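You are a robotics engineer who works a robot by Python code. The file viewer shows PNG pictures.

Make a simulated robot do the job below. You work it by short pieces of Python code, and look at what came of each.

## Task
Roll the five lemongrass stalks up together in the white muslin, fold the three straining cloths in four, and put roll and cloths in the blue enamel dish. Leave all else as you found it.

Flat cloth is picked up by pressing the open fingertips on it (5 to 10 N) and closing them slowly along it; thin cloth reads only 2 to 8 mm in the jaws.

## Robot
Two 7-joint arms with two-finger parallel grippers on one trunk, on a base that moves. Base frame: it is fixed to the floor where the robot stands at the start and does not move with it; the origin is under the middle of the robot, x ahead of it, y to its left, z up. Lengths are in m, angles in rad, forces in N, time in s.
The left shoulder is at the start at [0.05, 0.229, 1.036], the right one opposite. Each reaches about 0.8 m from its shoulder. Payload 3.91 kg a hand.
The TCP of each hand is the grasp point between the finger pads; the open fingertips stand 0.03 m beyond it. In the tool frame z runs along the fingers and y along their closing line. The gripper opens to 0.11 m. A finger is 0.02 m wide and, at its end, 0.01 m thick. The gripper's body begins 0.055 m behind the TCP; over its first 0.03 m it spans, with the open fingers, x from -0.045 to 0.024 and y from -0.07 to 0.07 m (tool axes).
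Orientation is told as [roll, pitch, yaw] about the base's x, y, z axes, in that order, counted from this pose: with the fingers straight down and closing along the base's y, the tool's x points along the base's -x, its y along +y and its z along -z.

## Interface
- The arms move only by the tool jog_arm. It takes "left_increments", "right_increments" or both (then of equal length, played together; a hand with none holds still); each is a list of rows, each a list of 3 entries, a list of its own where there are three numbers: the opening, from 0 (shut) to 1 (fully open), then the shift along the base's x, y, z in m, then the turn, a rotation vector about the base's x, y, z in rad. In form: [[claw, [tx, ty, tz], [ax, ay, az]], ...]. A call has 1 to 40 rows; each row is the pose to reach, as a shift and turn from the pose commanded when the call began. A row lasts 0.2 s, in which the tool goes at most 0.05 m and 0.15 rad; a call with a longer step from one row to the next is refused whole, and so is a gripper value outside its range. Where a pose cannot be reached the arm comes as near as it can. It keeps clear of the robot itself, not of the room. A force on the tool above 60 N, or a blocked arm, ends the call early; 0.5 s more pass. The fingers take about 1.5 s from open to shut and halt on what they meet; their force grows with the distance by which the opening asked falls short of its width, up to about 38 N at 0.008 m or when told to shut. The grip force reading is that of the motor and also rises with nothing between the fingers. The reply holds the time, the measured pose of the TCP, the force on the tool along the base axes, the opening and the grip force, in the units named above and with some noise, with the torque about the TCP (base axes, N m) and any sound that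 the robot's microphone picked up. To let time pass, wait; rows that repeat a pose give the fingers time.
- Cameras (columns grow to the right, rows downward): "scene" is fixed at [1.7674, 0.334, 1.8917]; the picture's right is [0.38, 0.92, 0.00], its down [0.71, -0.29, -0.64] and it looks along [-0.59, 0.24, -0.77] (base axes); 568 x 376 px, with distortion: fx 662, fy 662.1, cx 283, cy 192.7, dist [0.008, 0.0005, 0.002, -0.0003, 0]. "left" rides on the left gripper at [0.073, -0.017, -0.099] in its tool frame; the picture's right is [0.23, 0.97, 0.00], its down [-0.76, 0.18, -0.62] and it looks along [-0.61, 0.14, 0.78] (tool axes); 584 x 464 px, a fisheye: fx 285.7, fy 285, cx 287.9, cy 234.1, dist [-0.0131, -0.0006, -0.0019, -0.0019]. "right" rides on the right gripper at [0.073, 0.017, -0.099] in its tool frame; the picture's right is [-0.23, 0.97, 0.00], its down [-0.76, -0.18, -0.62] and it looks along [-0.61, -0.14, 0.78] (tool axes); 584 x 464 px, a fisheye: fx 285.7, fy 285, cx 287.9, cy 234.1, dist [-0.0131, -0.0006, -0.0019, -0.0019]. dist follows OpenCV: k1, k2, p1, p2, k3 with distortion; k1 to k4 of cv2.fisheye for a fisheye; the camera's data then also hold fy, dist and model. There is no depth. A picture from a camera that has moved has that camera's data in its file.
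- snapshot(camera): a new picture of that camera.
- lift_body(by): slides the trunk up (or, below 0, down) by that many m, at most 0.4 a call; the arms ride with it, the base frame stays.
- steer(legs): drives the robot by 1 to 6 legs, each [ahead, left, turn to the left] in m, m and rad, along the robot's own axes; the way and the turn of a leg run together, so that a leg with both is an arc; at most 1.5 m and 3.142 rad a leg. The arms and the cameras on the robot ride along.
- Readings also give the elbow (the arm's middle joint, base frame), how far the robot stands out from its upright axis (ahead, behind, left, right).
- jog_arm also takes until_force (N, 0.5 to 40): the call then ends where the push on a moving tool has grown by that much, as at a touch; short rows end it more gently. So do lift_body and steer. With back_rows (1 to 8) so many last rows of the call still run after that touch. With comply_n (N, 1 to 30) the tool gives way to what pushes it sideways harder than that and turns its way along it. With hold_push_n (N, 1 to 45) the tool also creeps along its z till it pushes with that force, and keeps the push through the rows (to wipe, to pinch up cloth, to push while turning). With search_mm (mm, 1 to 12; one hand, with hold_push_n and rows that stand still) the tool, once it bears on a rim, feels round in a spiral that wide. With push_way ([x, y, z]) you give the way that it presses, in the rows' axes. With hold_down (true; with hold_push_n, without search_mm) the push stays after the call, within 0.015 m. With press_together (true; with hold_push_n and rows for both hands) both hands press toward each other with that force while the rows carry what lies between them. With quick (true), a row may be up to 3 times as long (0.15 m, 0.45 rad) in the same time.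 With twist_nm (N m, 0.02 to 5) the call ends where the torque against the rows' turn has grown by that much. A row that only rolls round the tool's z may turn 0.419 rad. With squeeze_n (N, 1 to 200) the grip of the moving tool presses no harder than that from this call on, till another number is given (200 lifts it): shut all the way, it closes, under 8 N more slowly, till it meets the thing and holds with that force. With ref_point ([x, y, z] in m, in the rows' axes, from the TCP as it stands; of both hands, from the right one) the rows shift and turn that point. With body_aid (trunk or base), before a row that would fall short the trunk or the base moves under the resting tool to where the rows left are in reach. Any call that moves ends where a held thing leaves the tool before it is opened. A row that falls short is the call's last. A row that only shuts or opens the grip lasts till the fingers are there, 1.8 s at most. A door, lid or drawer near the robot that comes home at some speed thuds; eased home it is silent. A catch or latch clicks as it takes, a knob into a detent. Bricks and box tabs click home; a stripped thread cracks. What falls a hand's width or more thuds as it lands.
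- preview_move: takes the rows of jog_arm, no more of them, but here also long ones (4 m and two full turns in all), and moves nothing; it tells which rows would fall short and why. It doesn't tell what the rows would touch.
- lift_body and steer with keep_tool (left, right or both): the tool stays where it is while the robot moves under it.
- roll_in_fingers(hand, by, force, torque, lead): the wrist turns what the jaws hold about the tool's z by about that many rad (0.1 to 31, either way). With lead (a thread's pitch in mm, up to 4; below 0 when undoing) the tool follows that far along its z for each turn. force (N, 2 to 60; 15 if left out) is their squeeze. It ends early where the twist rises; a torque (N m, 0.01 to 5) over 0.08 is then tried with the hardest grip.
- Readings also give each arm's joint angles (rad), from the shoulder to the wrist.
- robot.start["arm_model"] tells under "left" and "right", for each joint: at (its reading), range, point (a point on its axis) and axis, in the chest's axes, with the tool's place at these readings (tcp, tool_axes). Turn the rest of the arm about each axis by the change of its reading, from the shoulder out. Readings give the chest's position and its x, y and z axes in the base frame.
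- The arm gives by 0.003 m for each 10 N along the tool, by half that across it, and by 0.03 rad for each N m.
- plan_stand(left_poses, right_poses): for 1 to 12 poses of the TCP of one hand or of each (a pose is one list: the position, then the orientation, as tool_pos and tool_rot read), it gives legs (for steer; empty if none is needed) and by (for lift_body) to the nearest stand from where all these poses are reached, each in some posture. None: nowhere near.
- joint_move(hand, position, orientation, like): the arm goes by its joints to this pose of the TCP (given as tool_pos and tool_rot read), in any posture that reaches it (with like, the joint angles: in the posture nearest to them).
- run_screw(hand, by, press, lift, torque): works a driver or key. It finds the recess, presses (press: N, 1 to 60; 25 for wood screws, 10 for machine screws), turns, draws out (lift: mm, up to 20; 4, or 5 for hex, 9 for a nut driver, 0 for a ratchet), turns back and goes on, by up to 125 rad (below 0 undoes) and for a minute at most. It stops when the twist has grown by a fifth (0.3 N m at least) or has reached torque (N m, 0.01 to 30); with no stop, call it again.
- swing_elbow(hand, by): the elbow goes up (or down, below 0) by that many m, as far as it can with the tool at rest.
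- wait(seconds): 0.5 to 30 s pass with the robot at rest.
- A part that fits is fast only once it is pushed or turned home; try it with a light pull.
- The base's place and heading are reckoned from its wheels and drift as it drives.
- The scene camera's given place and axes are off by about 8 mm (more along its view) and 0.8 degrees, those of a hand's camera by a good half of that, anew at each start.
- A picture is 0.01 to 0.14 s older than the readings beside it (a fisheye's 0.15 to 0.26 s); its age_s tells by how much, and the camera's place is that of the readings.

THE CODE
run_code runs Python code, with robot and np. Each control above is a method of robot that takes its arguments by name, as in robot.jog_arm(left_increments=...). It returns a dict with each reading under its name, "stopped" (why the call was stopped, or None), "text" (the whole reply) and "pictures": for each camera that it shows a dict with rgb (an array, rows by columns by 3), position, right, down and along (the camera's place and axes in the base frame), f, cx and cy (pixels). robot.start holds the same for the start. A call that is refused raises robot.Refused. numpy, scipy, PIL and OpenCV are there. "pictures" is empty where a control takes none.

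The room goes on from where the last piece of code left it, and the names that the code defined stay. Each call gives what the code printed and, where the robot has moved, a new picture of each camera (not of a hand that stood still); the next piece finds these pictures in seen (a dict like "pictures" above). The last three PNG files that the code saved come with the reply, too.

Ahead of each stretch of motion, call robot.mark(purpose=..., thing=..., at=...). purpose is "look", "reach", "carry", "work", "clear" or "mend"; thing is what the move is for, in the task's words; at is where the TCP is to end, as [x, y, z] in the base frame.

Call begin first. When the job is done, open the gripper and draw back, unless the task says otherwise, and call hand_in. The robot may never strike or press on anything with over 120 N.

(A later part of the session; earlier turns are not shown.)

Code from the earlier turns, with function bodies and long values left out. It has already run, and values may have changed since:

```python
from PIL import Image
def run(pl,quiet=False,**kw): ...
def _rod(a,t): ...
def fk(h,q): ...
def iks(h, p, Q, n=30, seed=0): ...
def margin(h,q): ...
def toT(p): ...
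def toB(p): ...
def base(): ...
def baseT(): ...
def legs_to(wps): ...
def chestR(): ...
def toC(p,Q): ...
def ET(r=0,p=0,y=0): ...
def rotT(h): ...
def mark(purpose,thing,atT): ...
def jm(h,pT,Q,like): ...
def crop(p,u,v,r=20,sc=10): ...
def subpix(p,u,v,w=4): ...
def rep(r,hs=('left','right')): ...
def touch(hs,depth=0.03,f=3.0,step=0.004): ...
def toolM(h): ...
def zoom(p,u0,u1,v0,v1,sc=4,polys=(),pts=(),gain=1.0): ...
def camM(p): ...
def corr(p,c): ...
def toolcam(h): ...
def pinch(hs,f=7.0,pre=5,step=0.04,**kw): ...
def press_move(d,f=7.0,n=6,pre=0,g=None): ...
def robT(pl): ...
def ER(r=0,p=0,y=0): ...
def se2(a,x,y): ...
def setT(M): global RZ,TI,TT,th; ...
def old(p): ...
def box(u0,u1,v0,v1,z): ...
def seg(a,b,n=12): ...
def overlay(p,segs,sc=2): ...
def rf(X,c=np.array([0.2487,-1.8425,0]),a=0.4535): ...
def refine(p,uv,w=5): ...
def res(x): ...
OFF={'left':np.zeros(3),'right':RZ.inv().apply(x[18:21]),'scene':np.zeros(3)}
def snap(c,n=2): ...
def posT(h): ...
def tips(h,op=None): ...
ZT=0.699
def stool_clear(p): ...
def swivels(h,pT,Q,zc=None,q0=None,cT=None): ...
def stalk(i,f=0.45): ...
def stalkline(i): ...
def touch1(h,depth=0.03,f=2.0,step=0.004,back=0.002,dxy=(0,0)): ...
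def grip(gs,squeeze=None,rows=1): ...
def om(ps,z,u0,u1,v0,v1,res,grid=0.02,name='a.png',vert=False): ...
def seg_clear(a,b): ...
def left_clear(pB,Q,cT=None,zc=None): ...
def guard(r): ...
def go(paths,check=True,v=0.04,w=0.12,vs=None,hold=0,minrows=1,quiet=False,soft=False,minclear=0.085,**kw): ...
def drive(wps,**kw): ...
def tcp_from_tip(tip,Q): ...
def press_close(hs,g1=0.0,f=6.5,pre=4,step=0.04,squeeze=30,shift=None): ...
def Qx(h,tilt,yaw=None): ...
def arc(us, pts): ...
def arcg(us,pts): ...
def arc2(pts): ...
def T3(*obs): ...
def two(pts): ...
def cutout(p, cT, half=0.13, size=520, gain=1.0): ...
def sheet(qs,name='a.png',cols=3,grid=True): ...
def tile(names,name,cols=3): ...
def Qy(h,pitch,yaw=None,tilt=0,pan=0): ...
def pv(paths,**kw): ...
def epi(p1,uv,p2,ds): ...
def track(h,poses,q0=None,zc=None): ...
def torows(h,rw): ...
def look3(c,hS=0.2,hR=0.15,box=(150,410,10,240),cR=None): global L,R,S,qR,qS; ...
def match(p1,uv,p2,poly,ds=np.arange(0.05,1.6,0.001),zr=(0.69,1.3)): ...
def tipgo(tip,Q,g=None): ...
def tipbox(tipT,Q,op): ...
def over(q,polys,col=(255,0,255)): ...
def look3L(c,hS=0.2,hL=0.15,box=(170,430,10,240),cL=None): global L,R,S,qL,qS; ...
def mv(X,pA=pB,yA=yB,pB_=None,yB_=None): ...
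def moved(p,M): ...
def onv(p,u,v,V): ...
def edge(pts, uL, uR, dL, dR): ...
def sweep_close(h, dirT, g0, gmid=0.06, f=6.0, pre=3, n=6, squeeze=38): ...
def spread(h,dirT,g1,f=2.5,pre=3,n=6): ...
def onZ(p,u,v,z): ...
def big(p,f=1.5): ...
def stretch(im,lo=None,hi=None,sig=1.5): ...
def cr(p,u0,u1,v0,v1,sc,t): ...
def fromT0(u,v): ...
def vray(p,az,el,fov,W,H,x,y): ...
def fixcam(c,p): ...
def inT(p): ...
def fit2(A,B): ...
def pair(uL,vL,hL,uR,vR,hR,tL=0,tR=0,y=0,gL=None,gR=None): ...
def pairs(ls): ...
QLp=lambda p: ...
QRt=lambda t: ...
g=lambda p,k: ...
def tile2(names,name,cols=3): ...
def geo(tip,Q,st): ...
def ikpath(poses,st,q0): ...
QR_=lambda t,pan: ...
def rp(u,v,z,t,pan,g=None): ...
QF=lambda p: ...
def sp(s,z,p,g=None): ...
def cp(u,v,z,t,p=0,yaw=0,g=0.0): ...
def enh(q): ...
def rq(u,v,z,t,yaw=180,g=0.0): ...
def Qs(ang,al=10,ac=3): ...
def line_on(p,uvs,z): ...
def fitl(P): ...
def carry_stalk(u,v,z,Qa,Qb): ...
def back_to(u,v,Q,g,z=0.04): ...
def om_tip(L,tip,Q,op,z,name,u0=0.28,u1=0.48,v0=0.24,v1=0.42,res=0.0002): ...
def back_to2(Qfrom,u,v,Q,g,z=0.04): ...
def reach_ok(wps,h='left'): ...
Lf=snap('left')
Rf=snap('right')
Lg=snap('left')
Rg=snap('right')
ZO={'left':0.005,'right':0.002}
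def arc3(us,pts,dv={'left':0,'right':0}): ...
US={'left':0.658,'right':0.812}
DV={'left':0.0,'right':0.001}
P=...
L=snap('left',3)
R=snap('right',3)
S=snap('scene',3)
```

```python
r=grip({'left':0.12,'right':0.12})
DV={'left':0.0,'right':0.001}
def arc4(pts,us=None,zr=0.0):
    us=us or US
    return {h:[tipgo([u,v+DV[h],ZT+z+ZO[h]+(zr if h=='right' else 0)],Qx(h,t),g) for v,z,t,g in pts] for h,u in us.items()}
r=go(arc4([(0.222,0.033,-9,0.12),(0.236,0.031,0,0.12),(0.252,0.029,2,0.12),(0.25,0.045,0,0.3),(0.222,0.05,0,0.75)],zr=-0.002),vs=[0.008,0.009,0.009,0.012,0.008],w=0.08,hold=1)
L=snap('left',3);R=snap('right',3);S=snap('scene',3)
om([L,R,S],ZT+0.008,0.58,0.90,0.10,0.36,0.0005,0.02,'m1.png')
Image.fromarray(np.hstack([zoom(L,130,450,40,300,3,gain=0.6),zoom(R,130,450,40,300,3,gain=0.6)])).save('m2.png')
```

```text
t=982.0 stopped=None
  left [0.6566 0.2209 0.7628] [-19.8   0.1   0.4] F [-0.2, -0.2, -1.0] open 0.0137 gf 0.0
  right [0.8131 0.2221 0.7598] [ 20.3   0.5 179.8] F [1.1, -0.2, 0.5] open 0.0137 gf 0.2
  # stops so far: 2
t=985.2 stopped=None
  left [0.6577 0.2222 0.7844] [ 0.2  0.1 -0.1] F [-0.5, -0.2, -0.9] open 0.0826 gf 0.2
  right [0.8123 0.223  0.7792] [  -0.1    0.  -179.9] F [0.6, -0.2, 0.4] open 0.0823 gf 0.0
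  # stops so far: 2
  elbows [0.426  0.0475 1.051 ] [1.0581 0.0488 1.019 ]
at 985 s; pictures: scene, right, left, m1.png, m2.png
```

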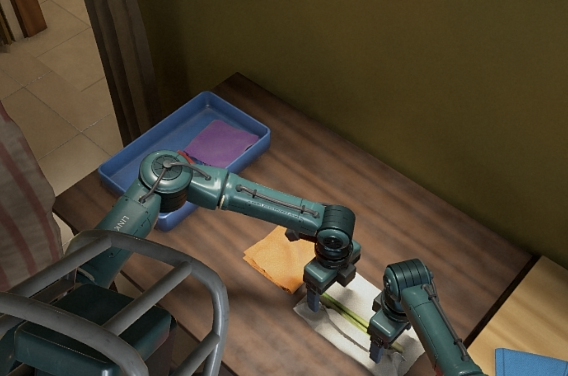

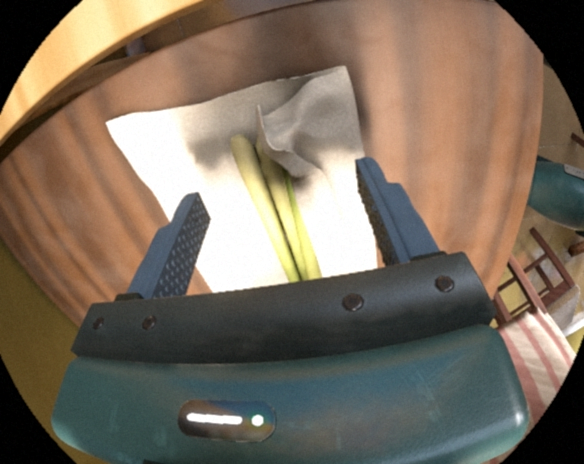

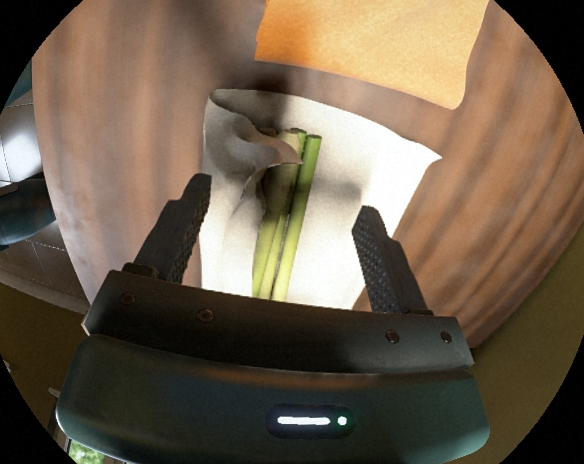

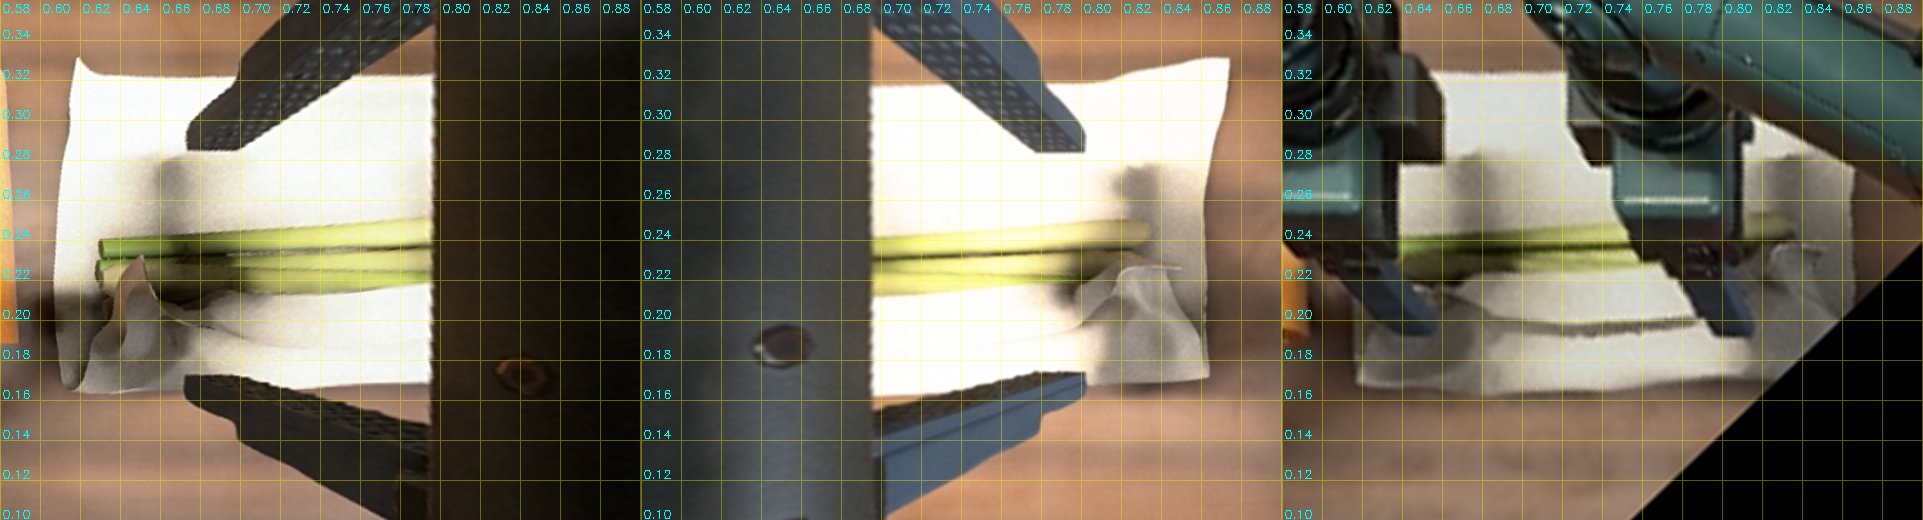

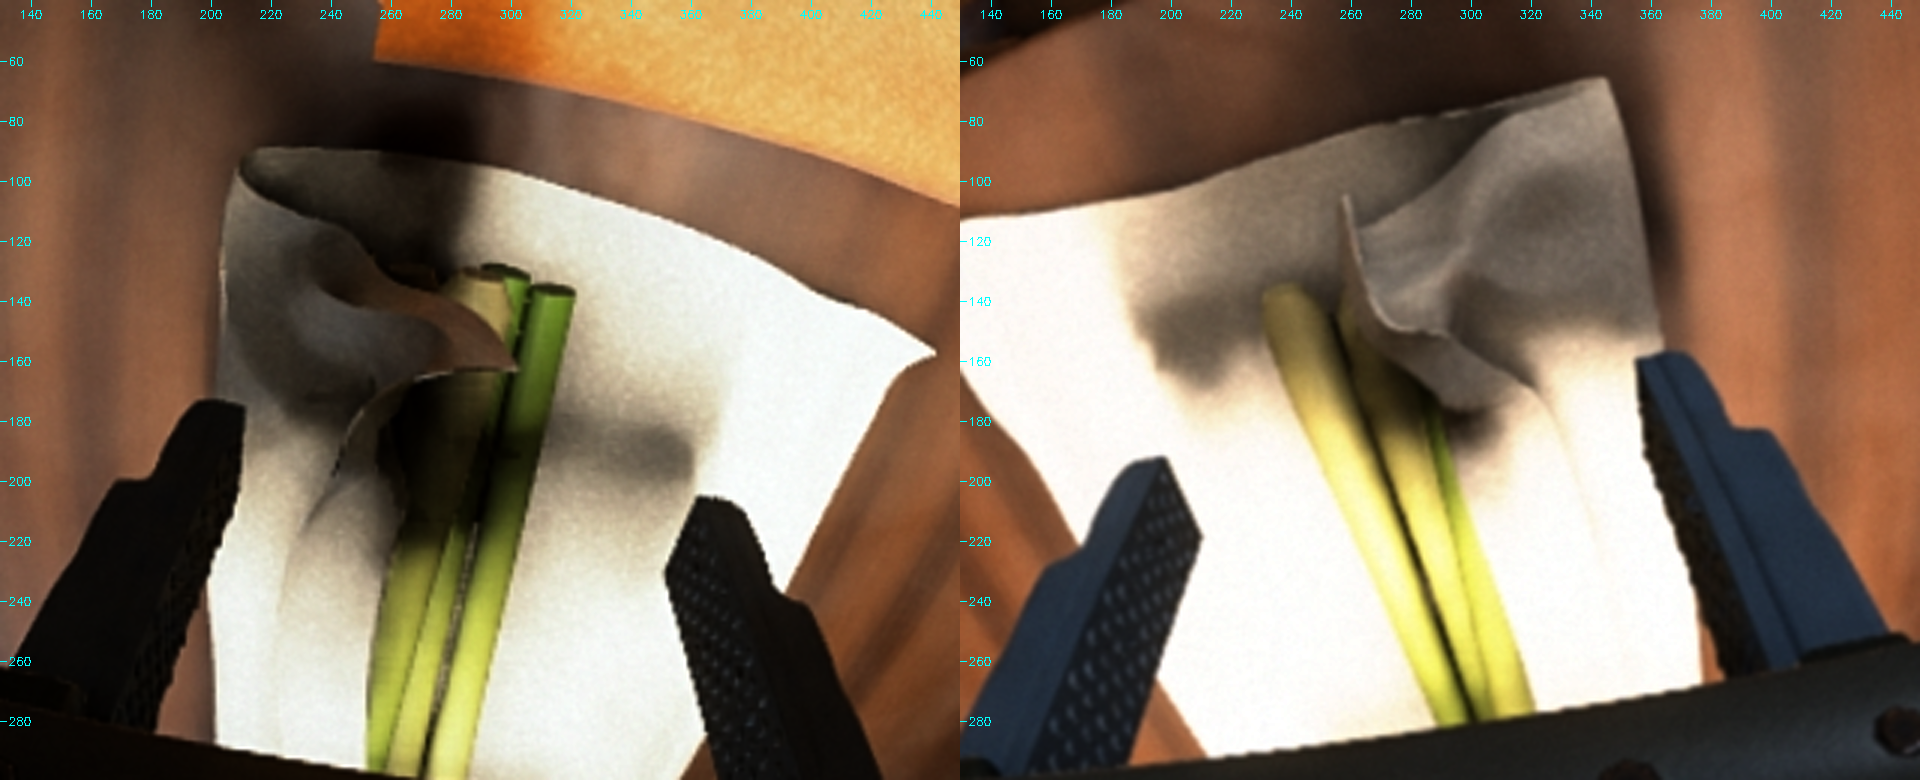

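```python
S=snap('scene',6)
Image.fromarray(zoom(S,285,425,270,376,10,gain=0.7)).save('m1.png')
Image.fromarray(np.hstack([zoom(L,190,340,70,250,6,gain=1.0),zoom(R,220,380,50,230,6,gain=0.7)])).save('m2.png')
```

```text
at 985 s; pictures: m1.png, m2.png
```

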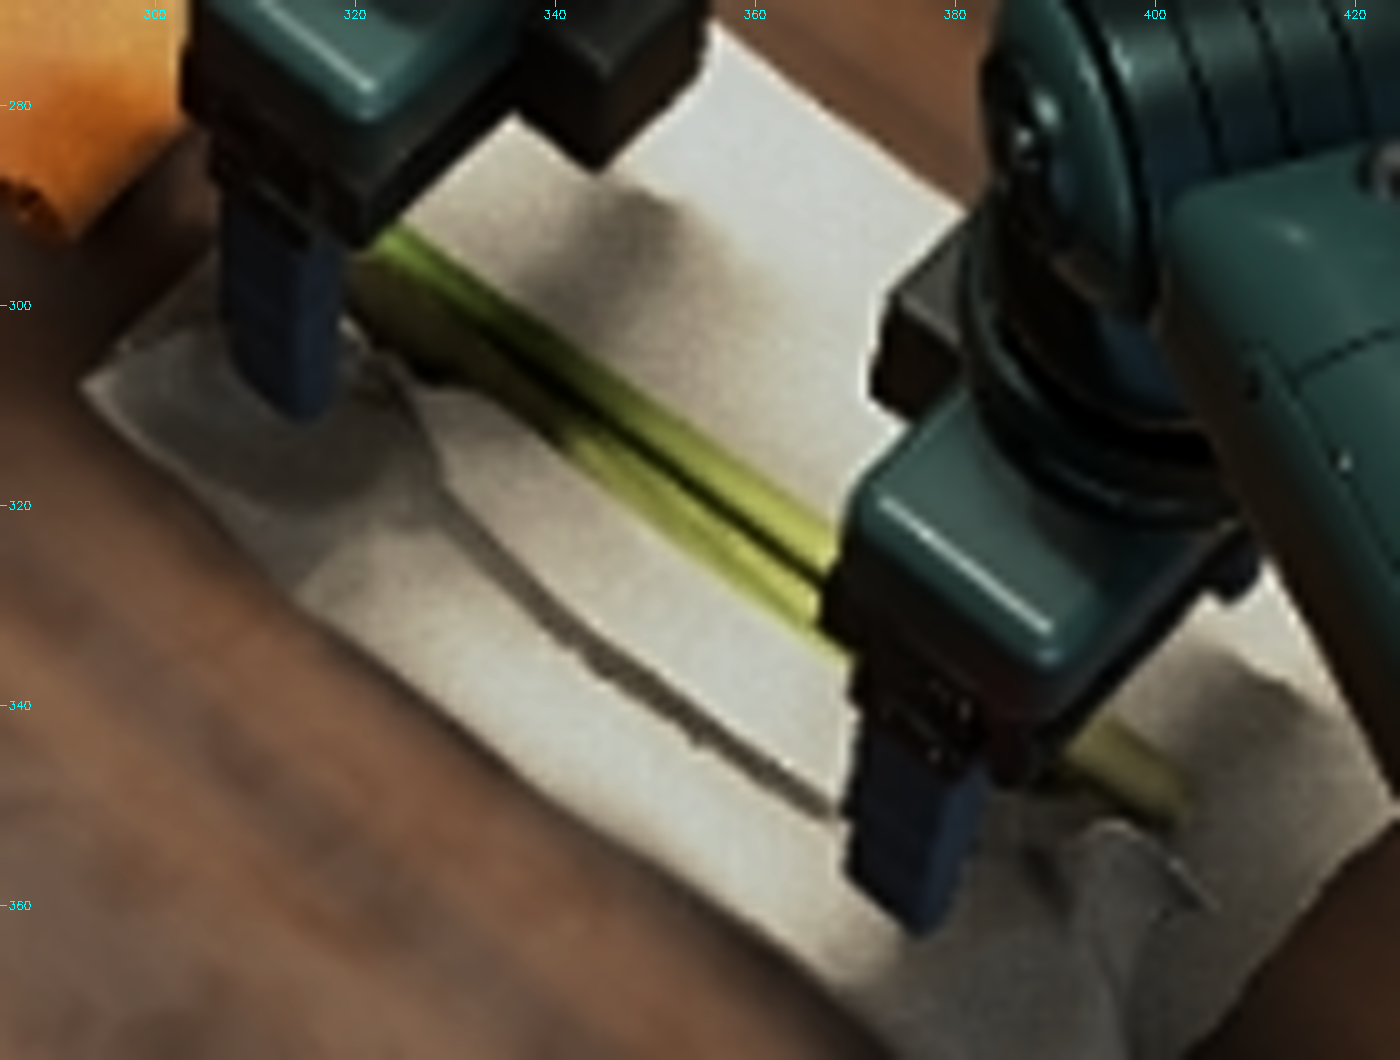

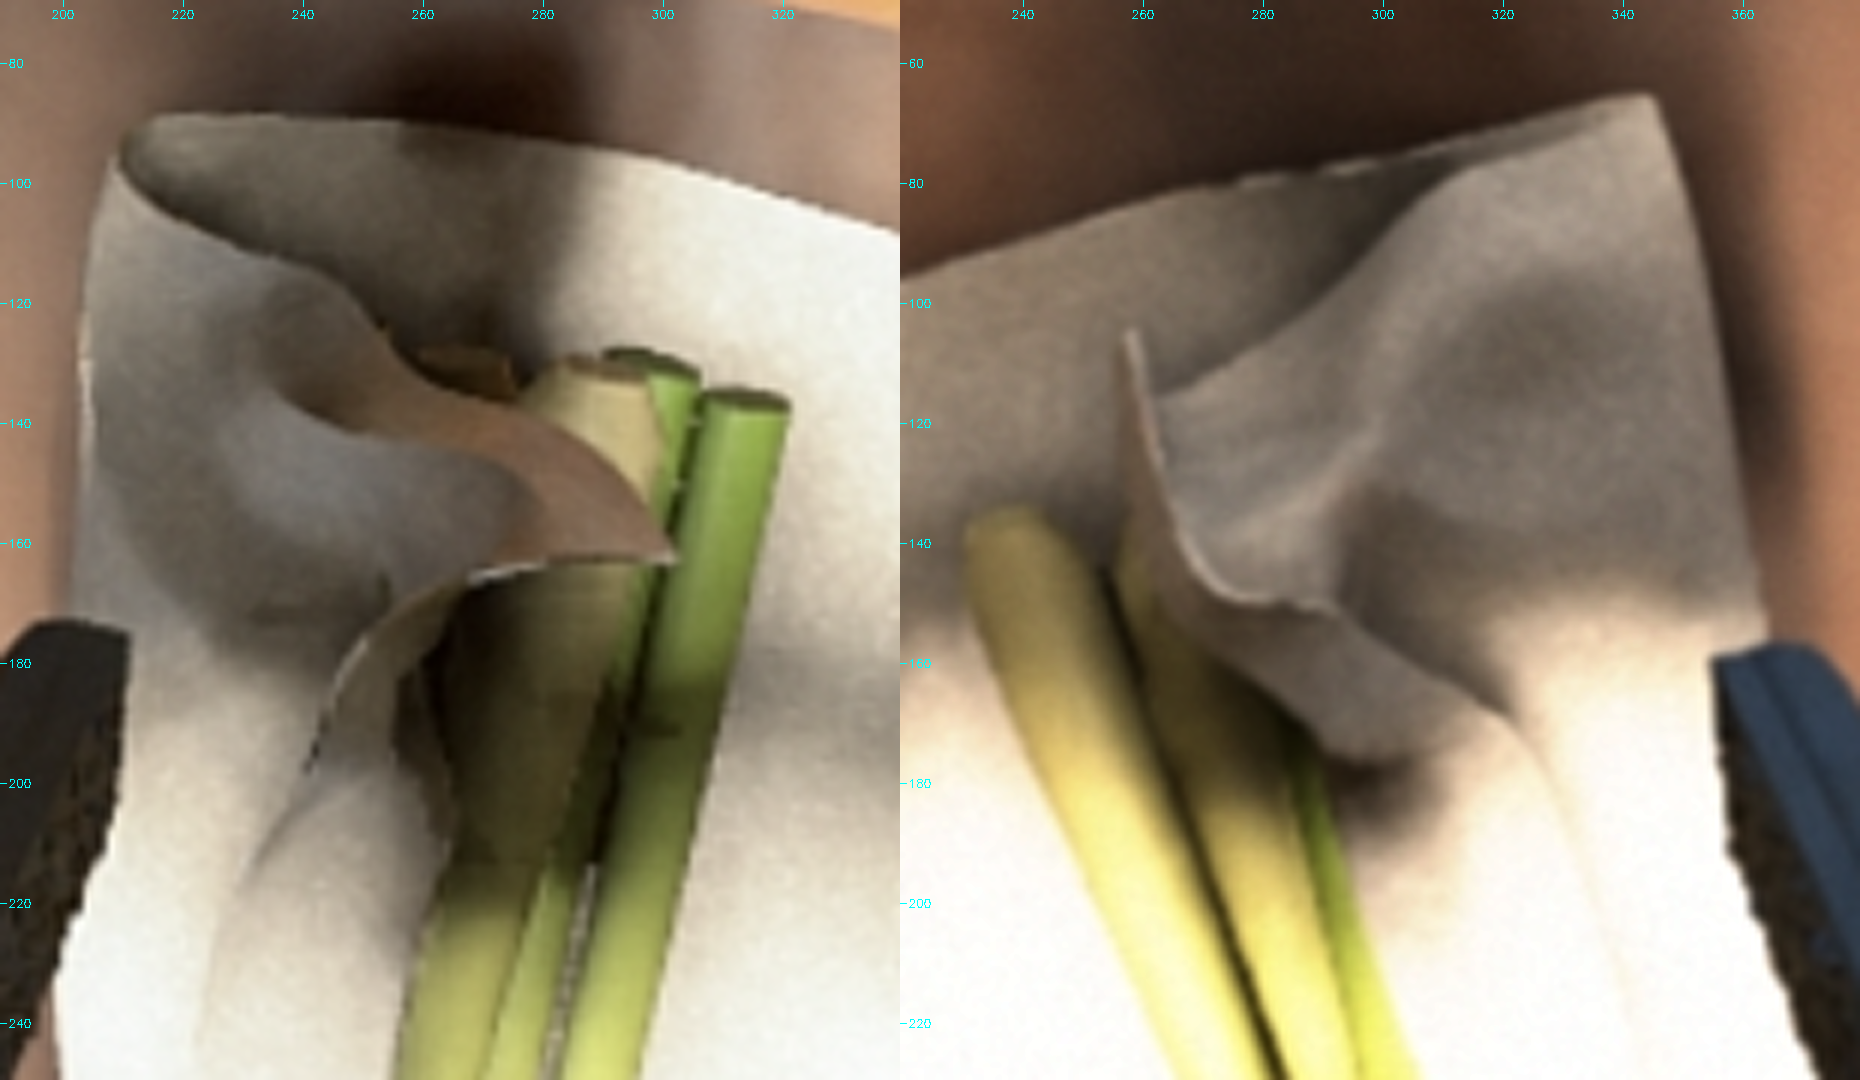

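```python
US={'left':0.654,'right':0.819}; DV={'left':0.0,'right':0.002}
mark('work','the white muslin with the stalks',[0.654,0.2195,0.7365])
o=0.0385+0.005
r=go(arc4([(0.170-o,0.046,0,0.7),(0.175-o,0.017,0,0.7),(0.190-o,0.019,0,0.7),(0.207-o,0.027,0,0.7),(0.232-o,0.027,0,0.7),(0.250-o,0.020,0,0.7),(0.262-o,0.017,0,0.7)],zr=-0.003),vs=[0.03,0.012,0.008,0.008,0.008,0.008,0.008],hold=1,soft=True)
L=snap('left',3);R=snap('right',3);S=snap('scene',3)
om([L,R,S],ZT+0.008,0.58,0.90,0.10,0.36,0.0005,0.02,'m1.png')
Image.fromarray(np.hstack([zoom(L,130,450,40,300,3,gain=0.6),zoom(R,130,450,40,300,3,gain=0.6)])).save('m2.png')
```

```text
t=989.1 stopped=None
  left [0.6549 0.2186 0.751 ] [-0.4  0.1 -0.1] F [-0.3, -0.3, -1.0] open 0.0767 gf 0.0
  right [0.8185 0.2203 0.745 ] [   0.4   -0.1 -179.9] F [0.5, -0.5, 0.4] open 0.0762 gf 0.2
  # stops so far: 2
  elbows [0.4274 0.0476 1.035 ] [1.06   0.046  1.0009]
at 989 s; pictures: scene, right, left, m1.png, m2.png
```

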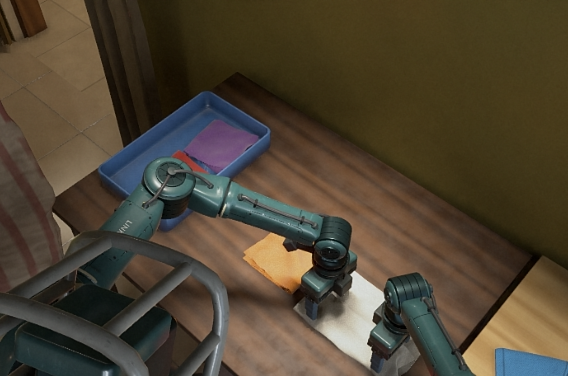

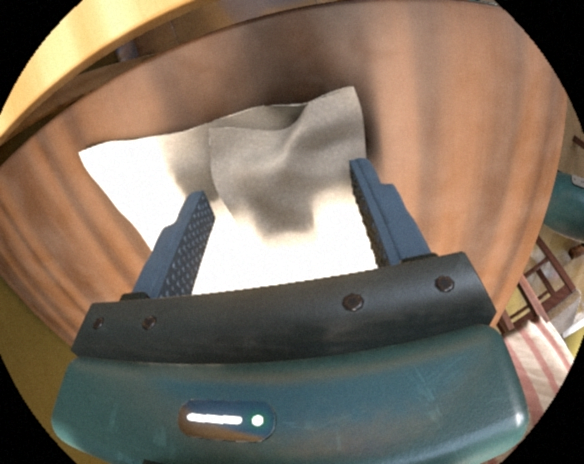

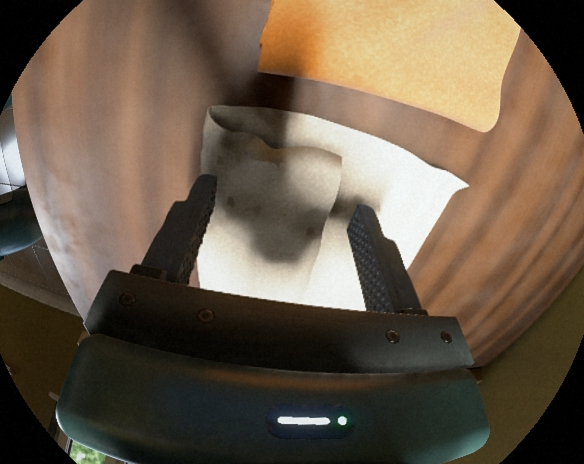

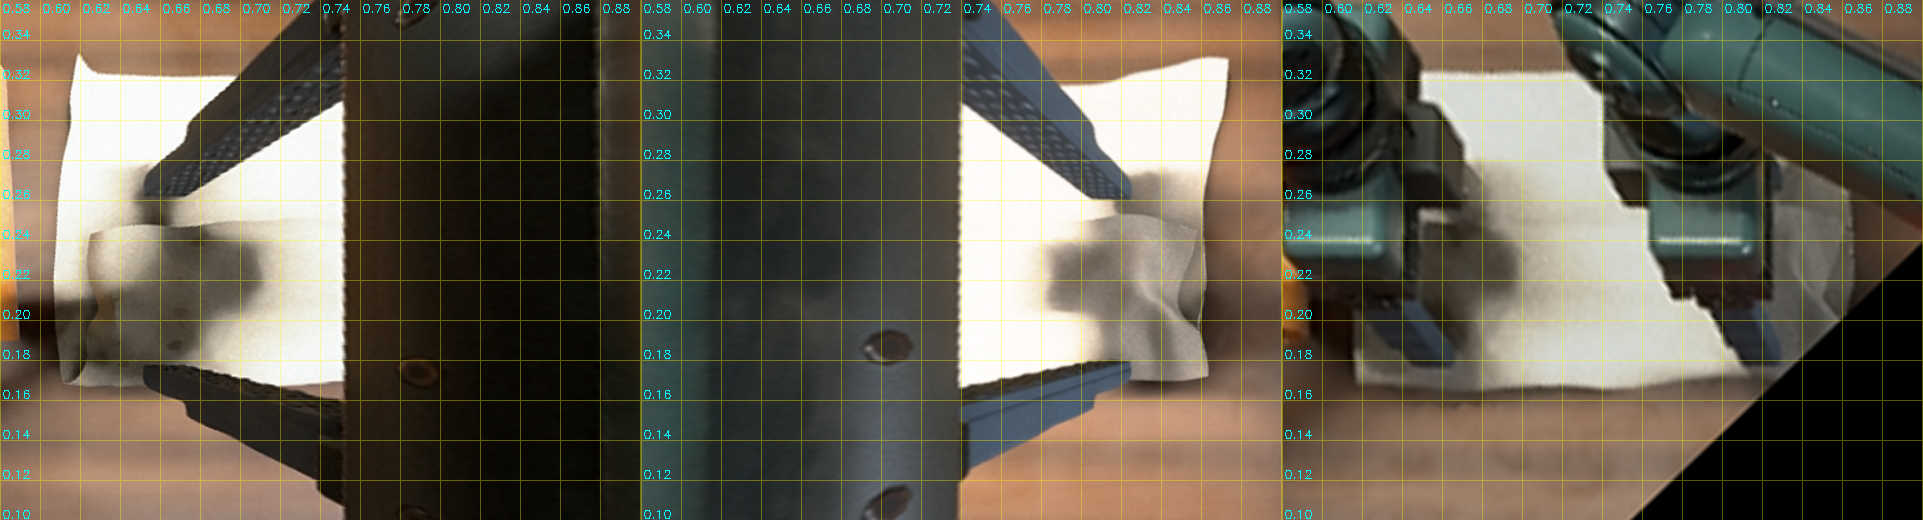

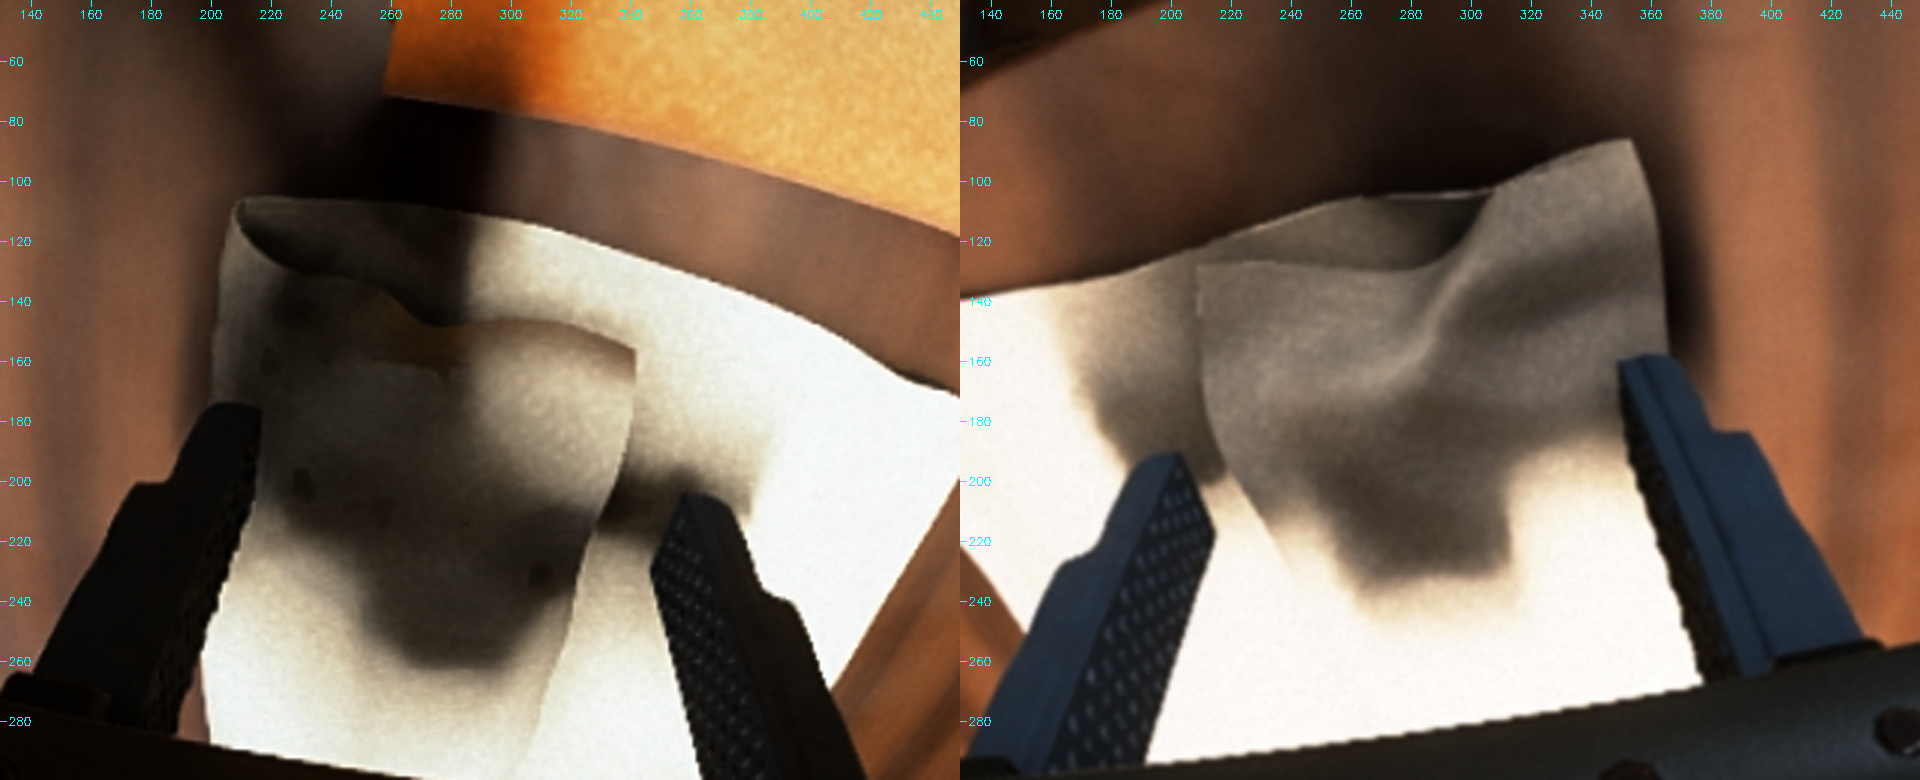

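```python
r=go({'left':[tipgo([0.654,0.2185,ZT+0.0072],Qx('left',0),0.7)],'right':[tipgo([0.819,0.2195,ZT+0.005],Qx('right',0),0.7)]},v=0.006,hold=1,soft=True)
L0=snap('left',2);R0=snap('right',2)
r=go({'left':[tipgo([0.654,0.2015,ZT+0.0072],Qx('left',0),0.335)],'right':[tipgo([0.819,0.203,ZT+0.005],Qx('right',0),0.375)]},v=0.0017,squeeze_n=10,hold=2,soft=True)
L=snap('left',3);R=snap('right',3);S=snap('scene',3)
om([L,R,S],ZT+0.008,0.58,0.90,0.10,0.36,0.0005,0.02,'m1.png')
Image.fromarray(np.vstack([np.hstack([zoom(a,130,450,60,300,3,gain=0.7),zoom(b,130,450,60,300,3,gain=0.6)]) for a,b in ((L0,R0),(L,R))])).save('m2.png')
```

```text
t=990.3 stopped=None
  left [0.6545 0.2185 0.7361] [-0.1 -0.2  0.4] F [-0.4, -0.2, -0.8] open 0.0767 gf 0.1
  right [0.8193 0.2199 0.7342] [  -0.4    0.  -179.9] F [0.7, -0.2, 0.2] open 0.0762 gf 0.1
  # stops so far: 2
  elbows [0.4282 0.0474 1.0261] [1.0602 0.0445 0.9962]
t=993.7 stopped=None
  left [0.6533 0.2011 0.7365] [0.4 0.  0. ] F [-0.5, 0.3, -0.9] open 0.037 gf 0.6
  right [0.8189 0.2031 0.7341] [   0.1   -0.1 -179.8] F [0.6, -0.1, 0.2] open 0.0412 gf 1.9
  # stops so far: 2
  elbows [0.4193 0.0451 1.0329] [1.0682 0.0438 0.999 ]
at 994 s; pictures: scene, right, left, m1.png, m2.png
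```

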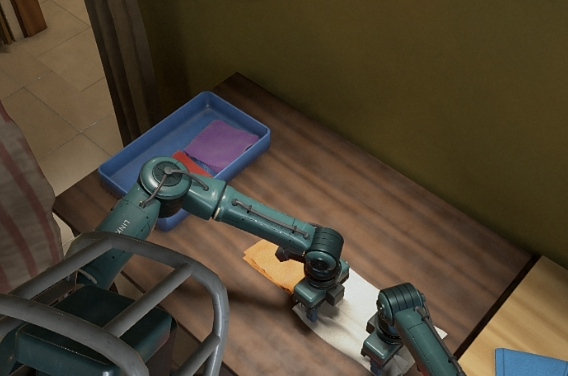

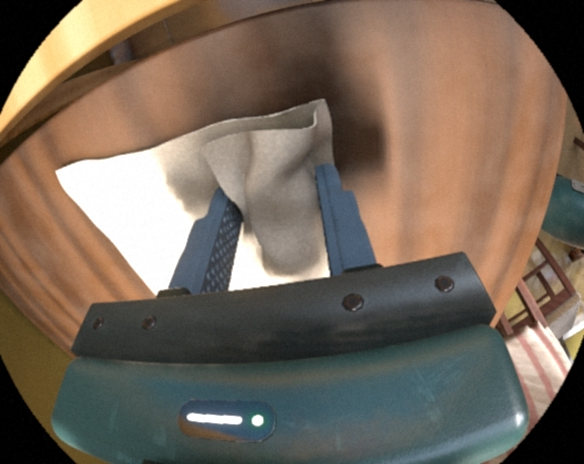

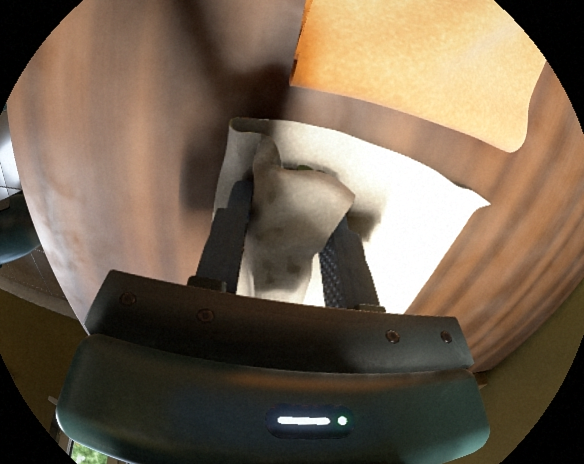

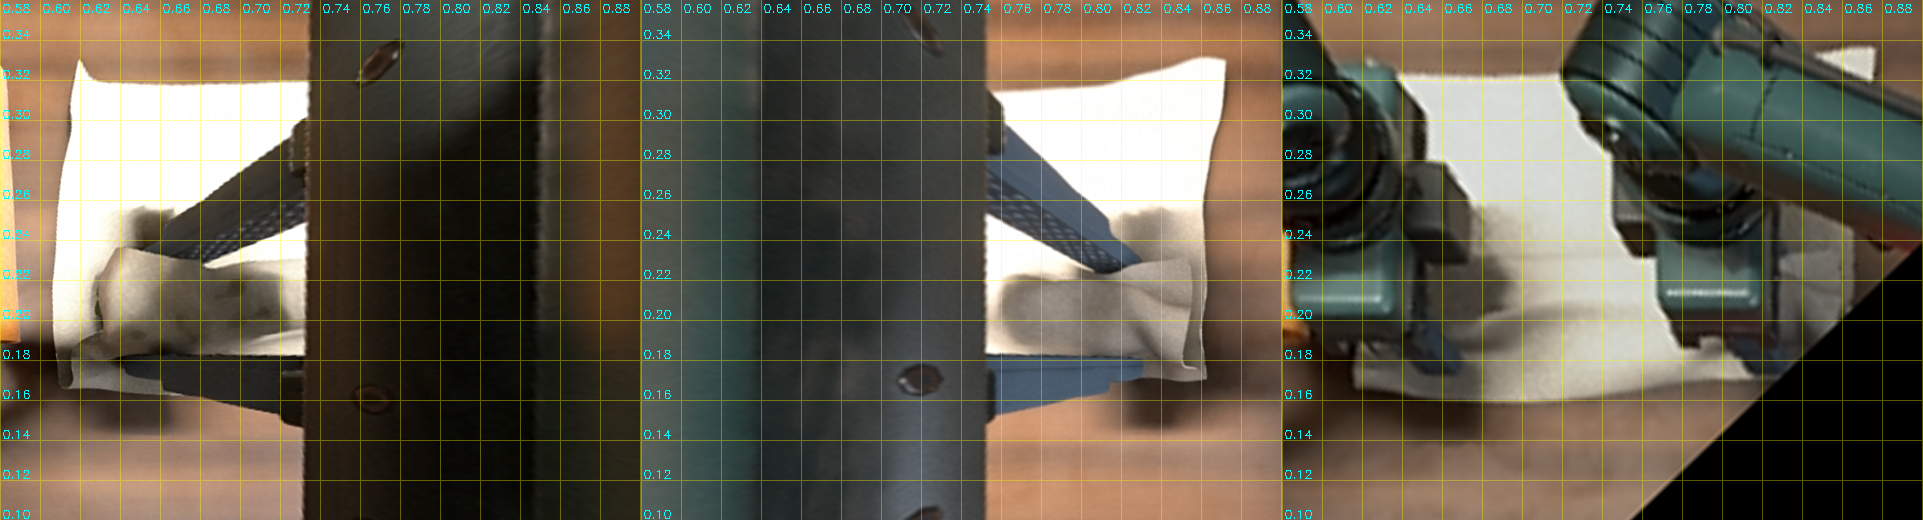

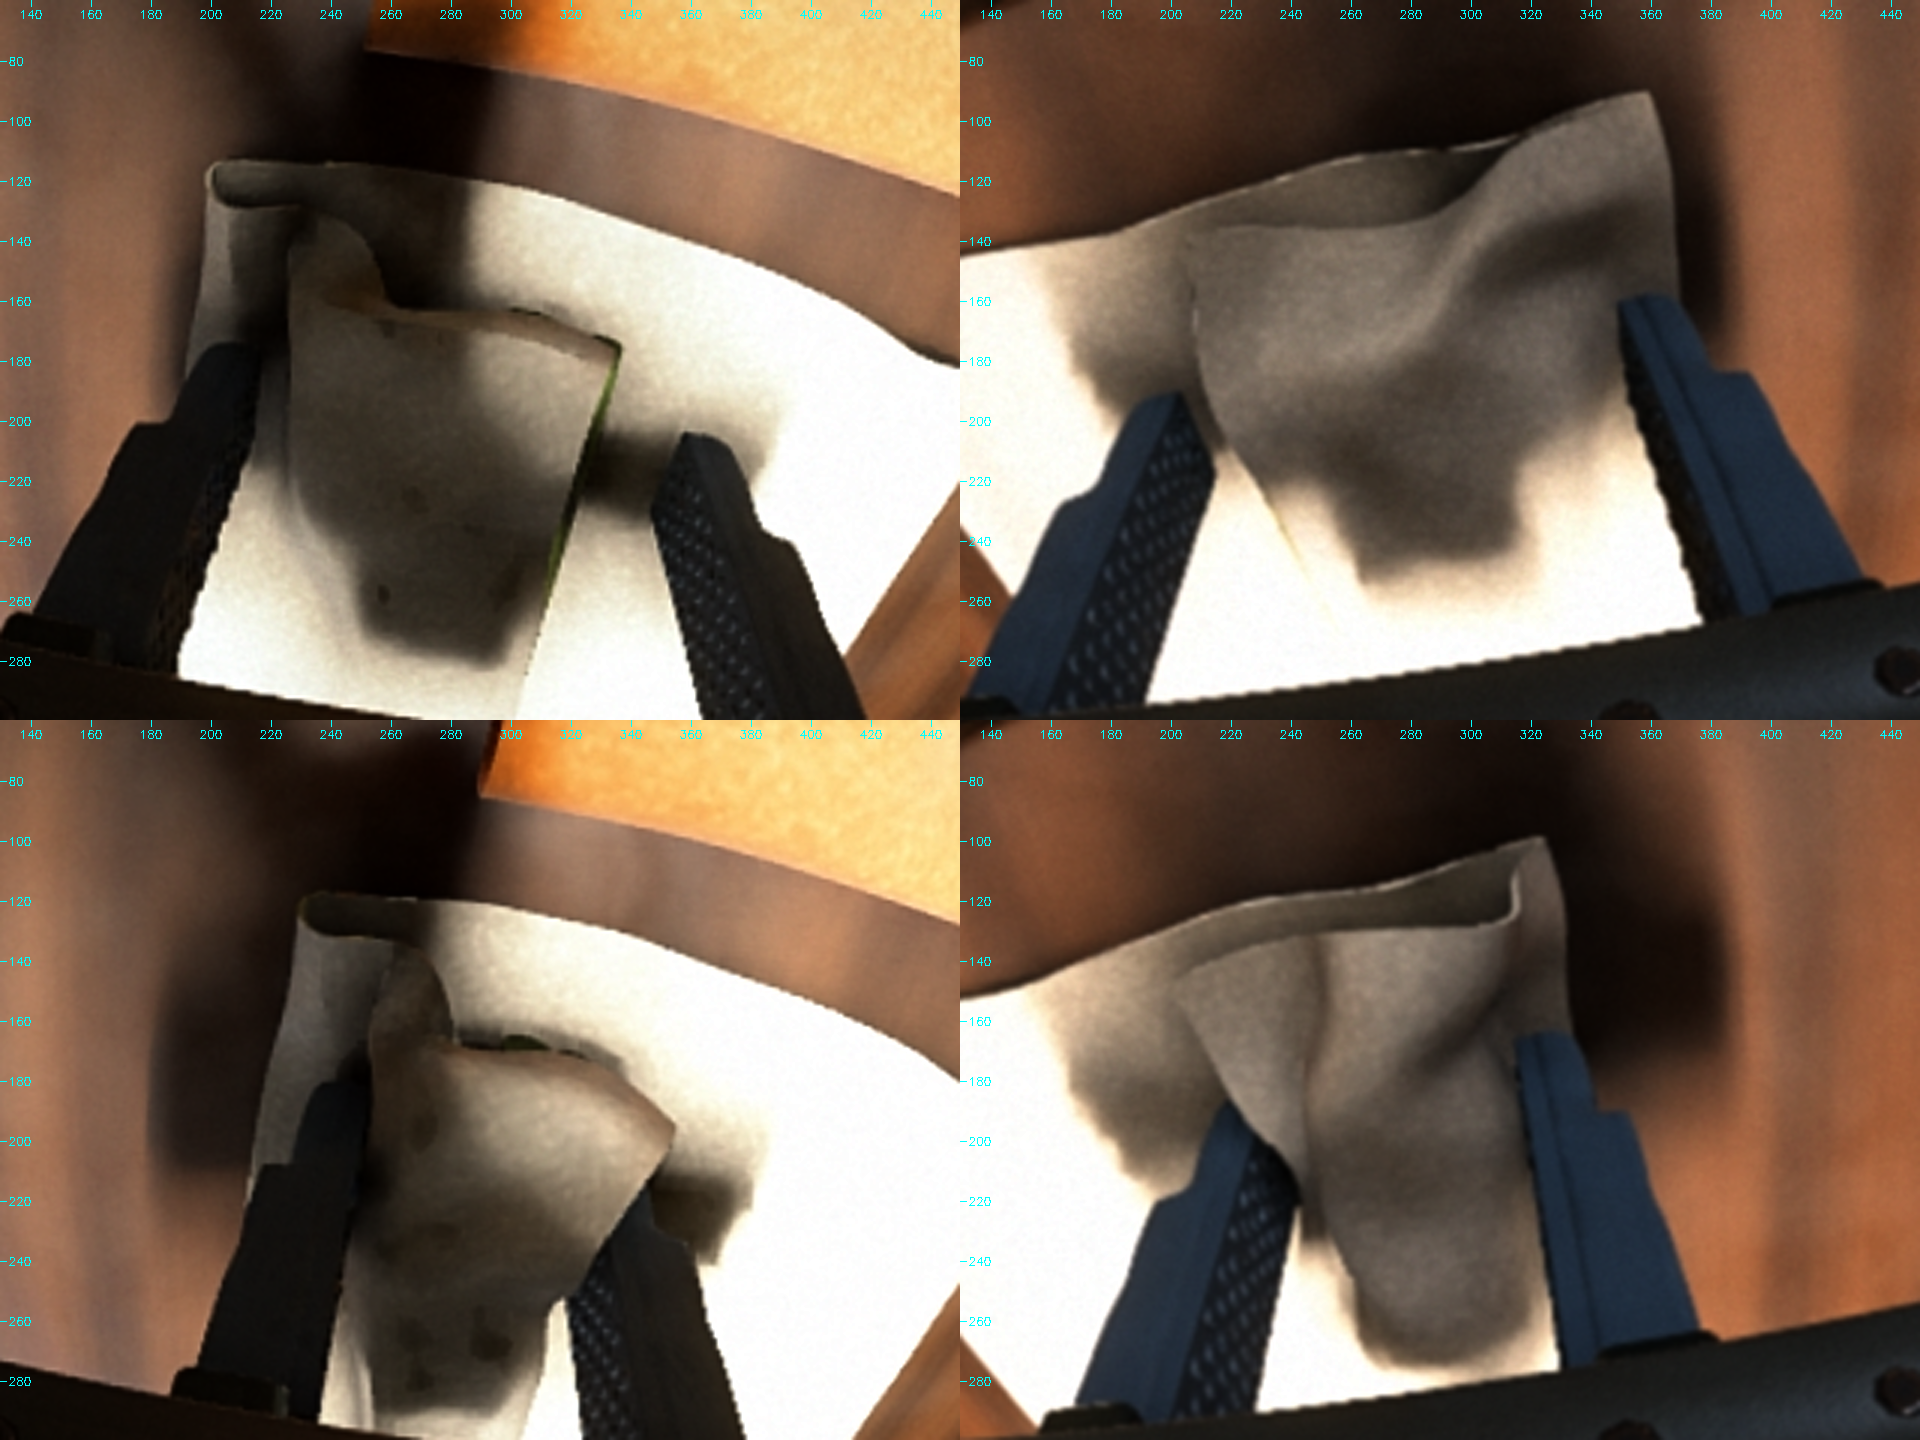

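```python
def two_t(l,r_):
    return {'left':[tipgo([u,v,ZT+z],Qx('left',t),g) for u,v,z,t,g in l],'right':[tipgo([u,v,ZT+z],Qx('right',t),g) for u,v,z,t,g in r_]}
r=go(two_t([(0.654,0.1965,0.0068,0,0.335),(0.654,0.1895,0.0062,0,0.52)],[(0.819,0.198,0.0046,0,0.375),(0.819,0.188,0.004,0,0.62)]),vs=[0.0025,0.0018],hold=1,soft=True)
L=snap('left',3);R=snap('right',3);S=snap('scene',3)
om([L,R,S],ZT+0.004,0.58,0.90,0.10,0.36,0.0005,0.02,'m1.png')
Image.fromarray(np.hstack([zoom(L,130,450,60,300,3,gain=0.7),zoom(R,130,450,60,300,3,gain=0.6)])).save('m2.png')
```

```text
t=996.2 stopped=None
  left [0.6539 0.1903 0.735 ] [-0.2  0.  -0.4] F [-0.7, -0.2, -1.0] open 0.0557 gf 0.1
  right [0.8194 0.1883 0.7327] [  0.   -0.1 179.8] F [0.9, -0.3, 0.6] open 0.0694 gf 0.0
  # stops so far: 2
  elbows [0.4152 0.0428 1.033 ] [1.0757 0.0406 0.9979]
at 996 s; pictures: scene, right, left, m1.png, m2.png
```

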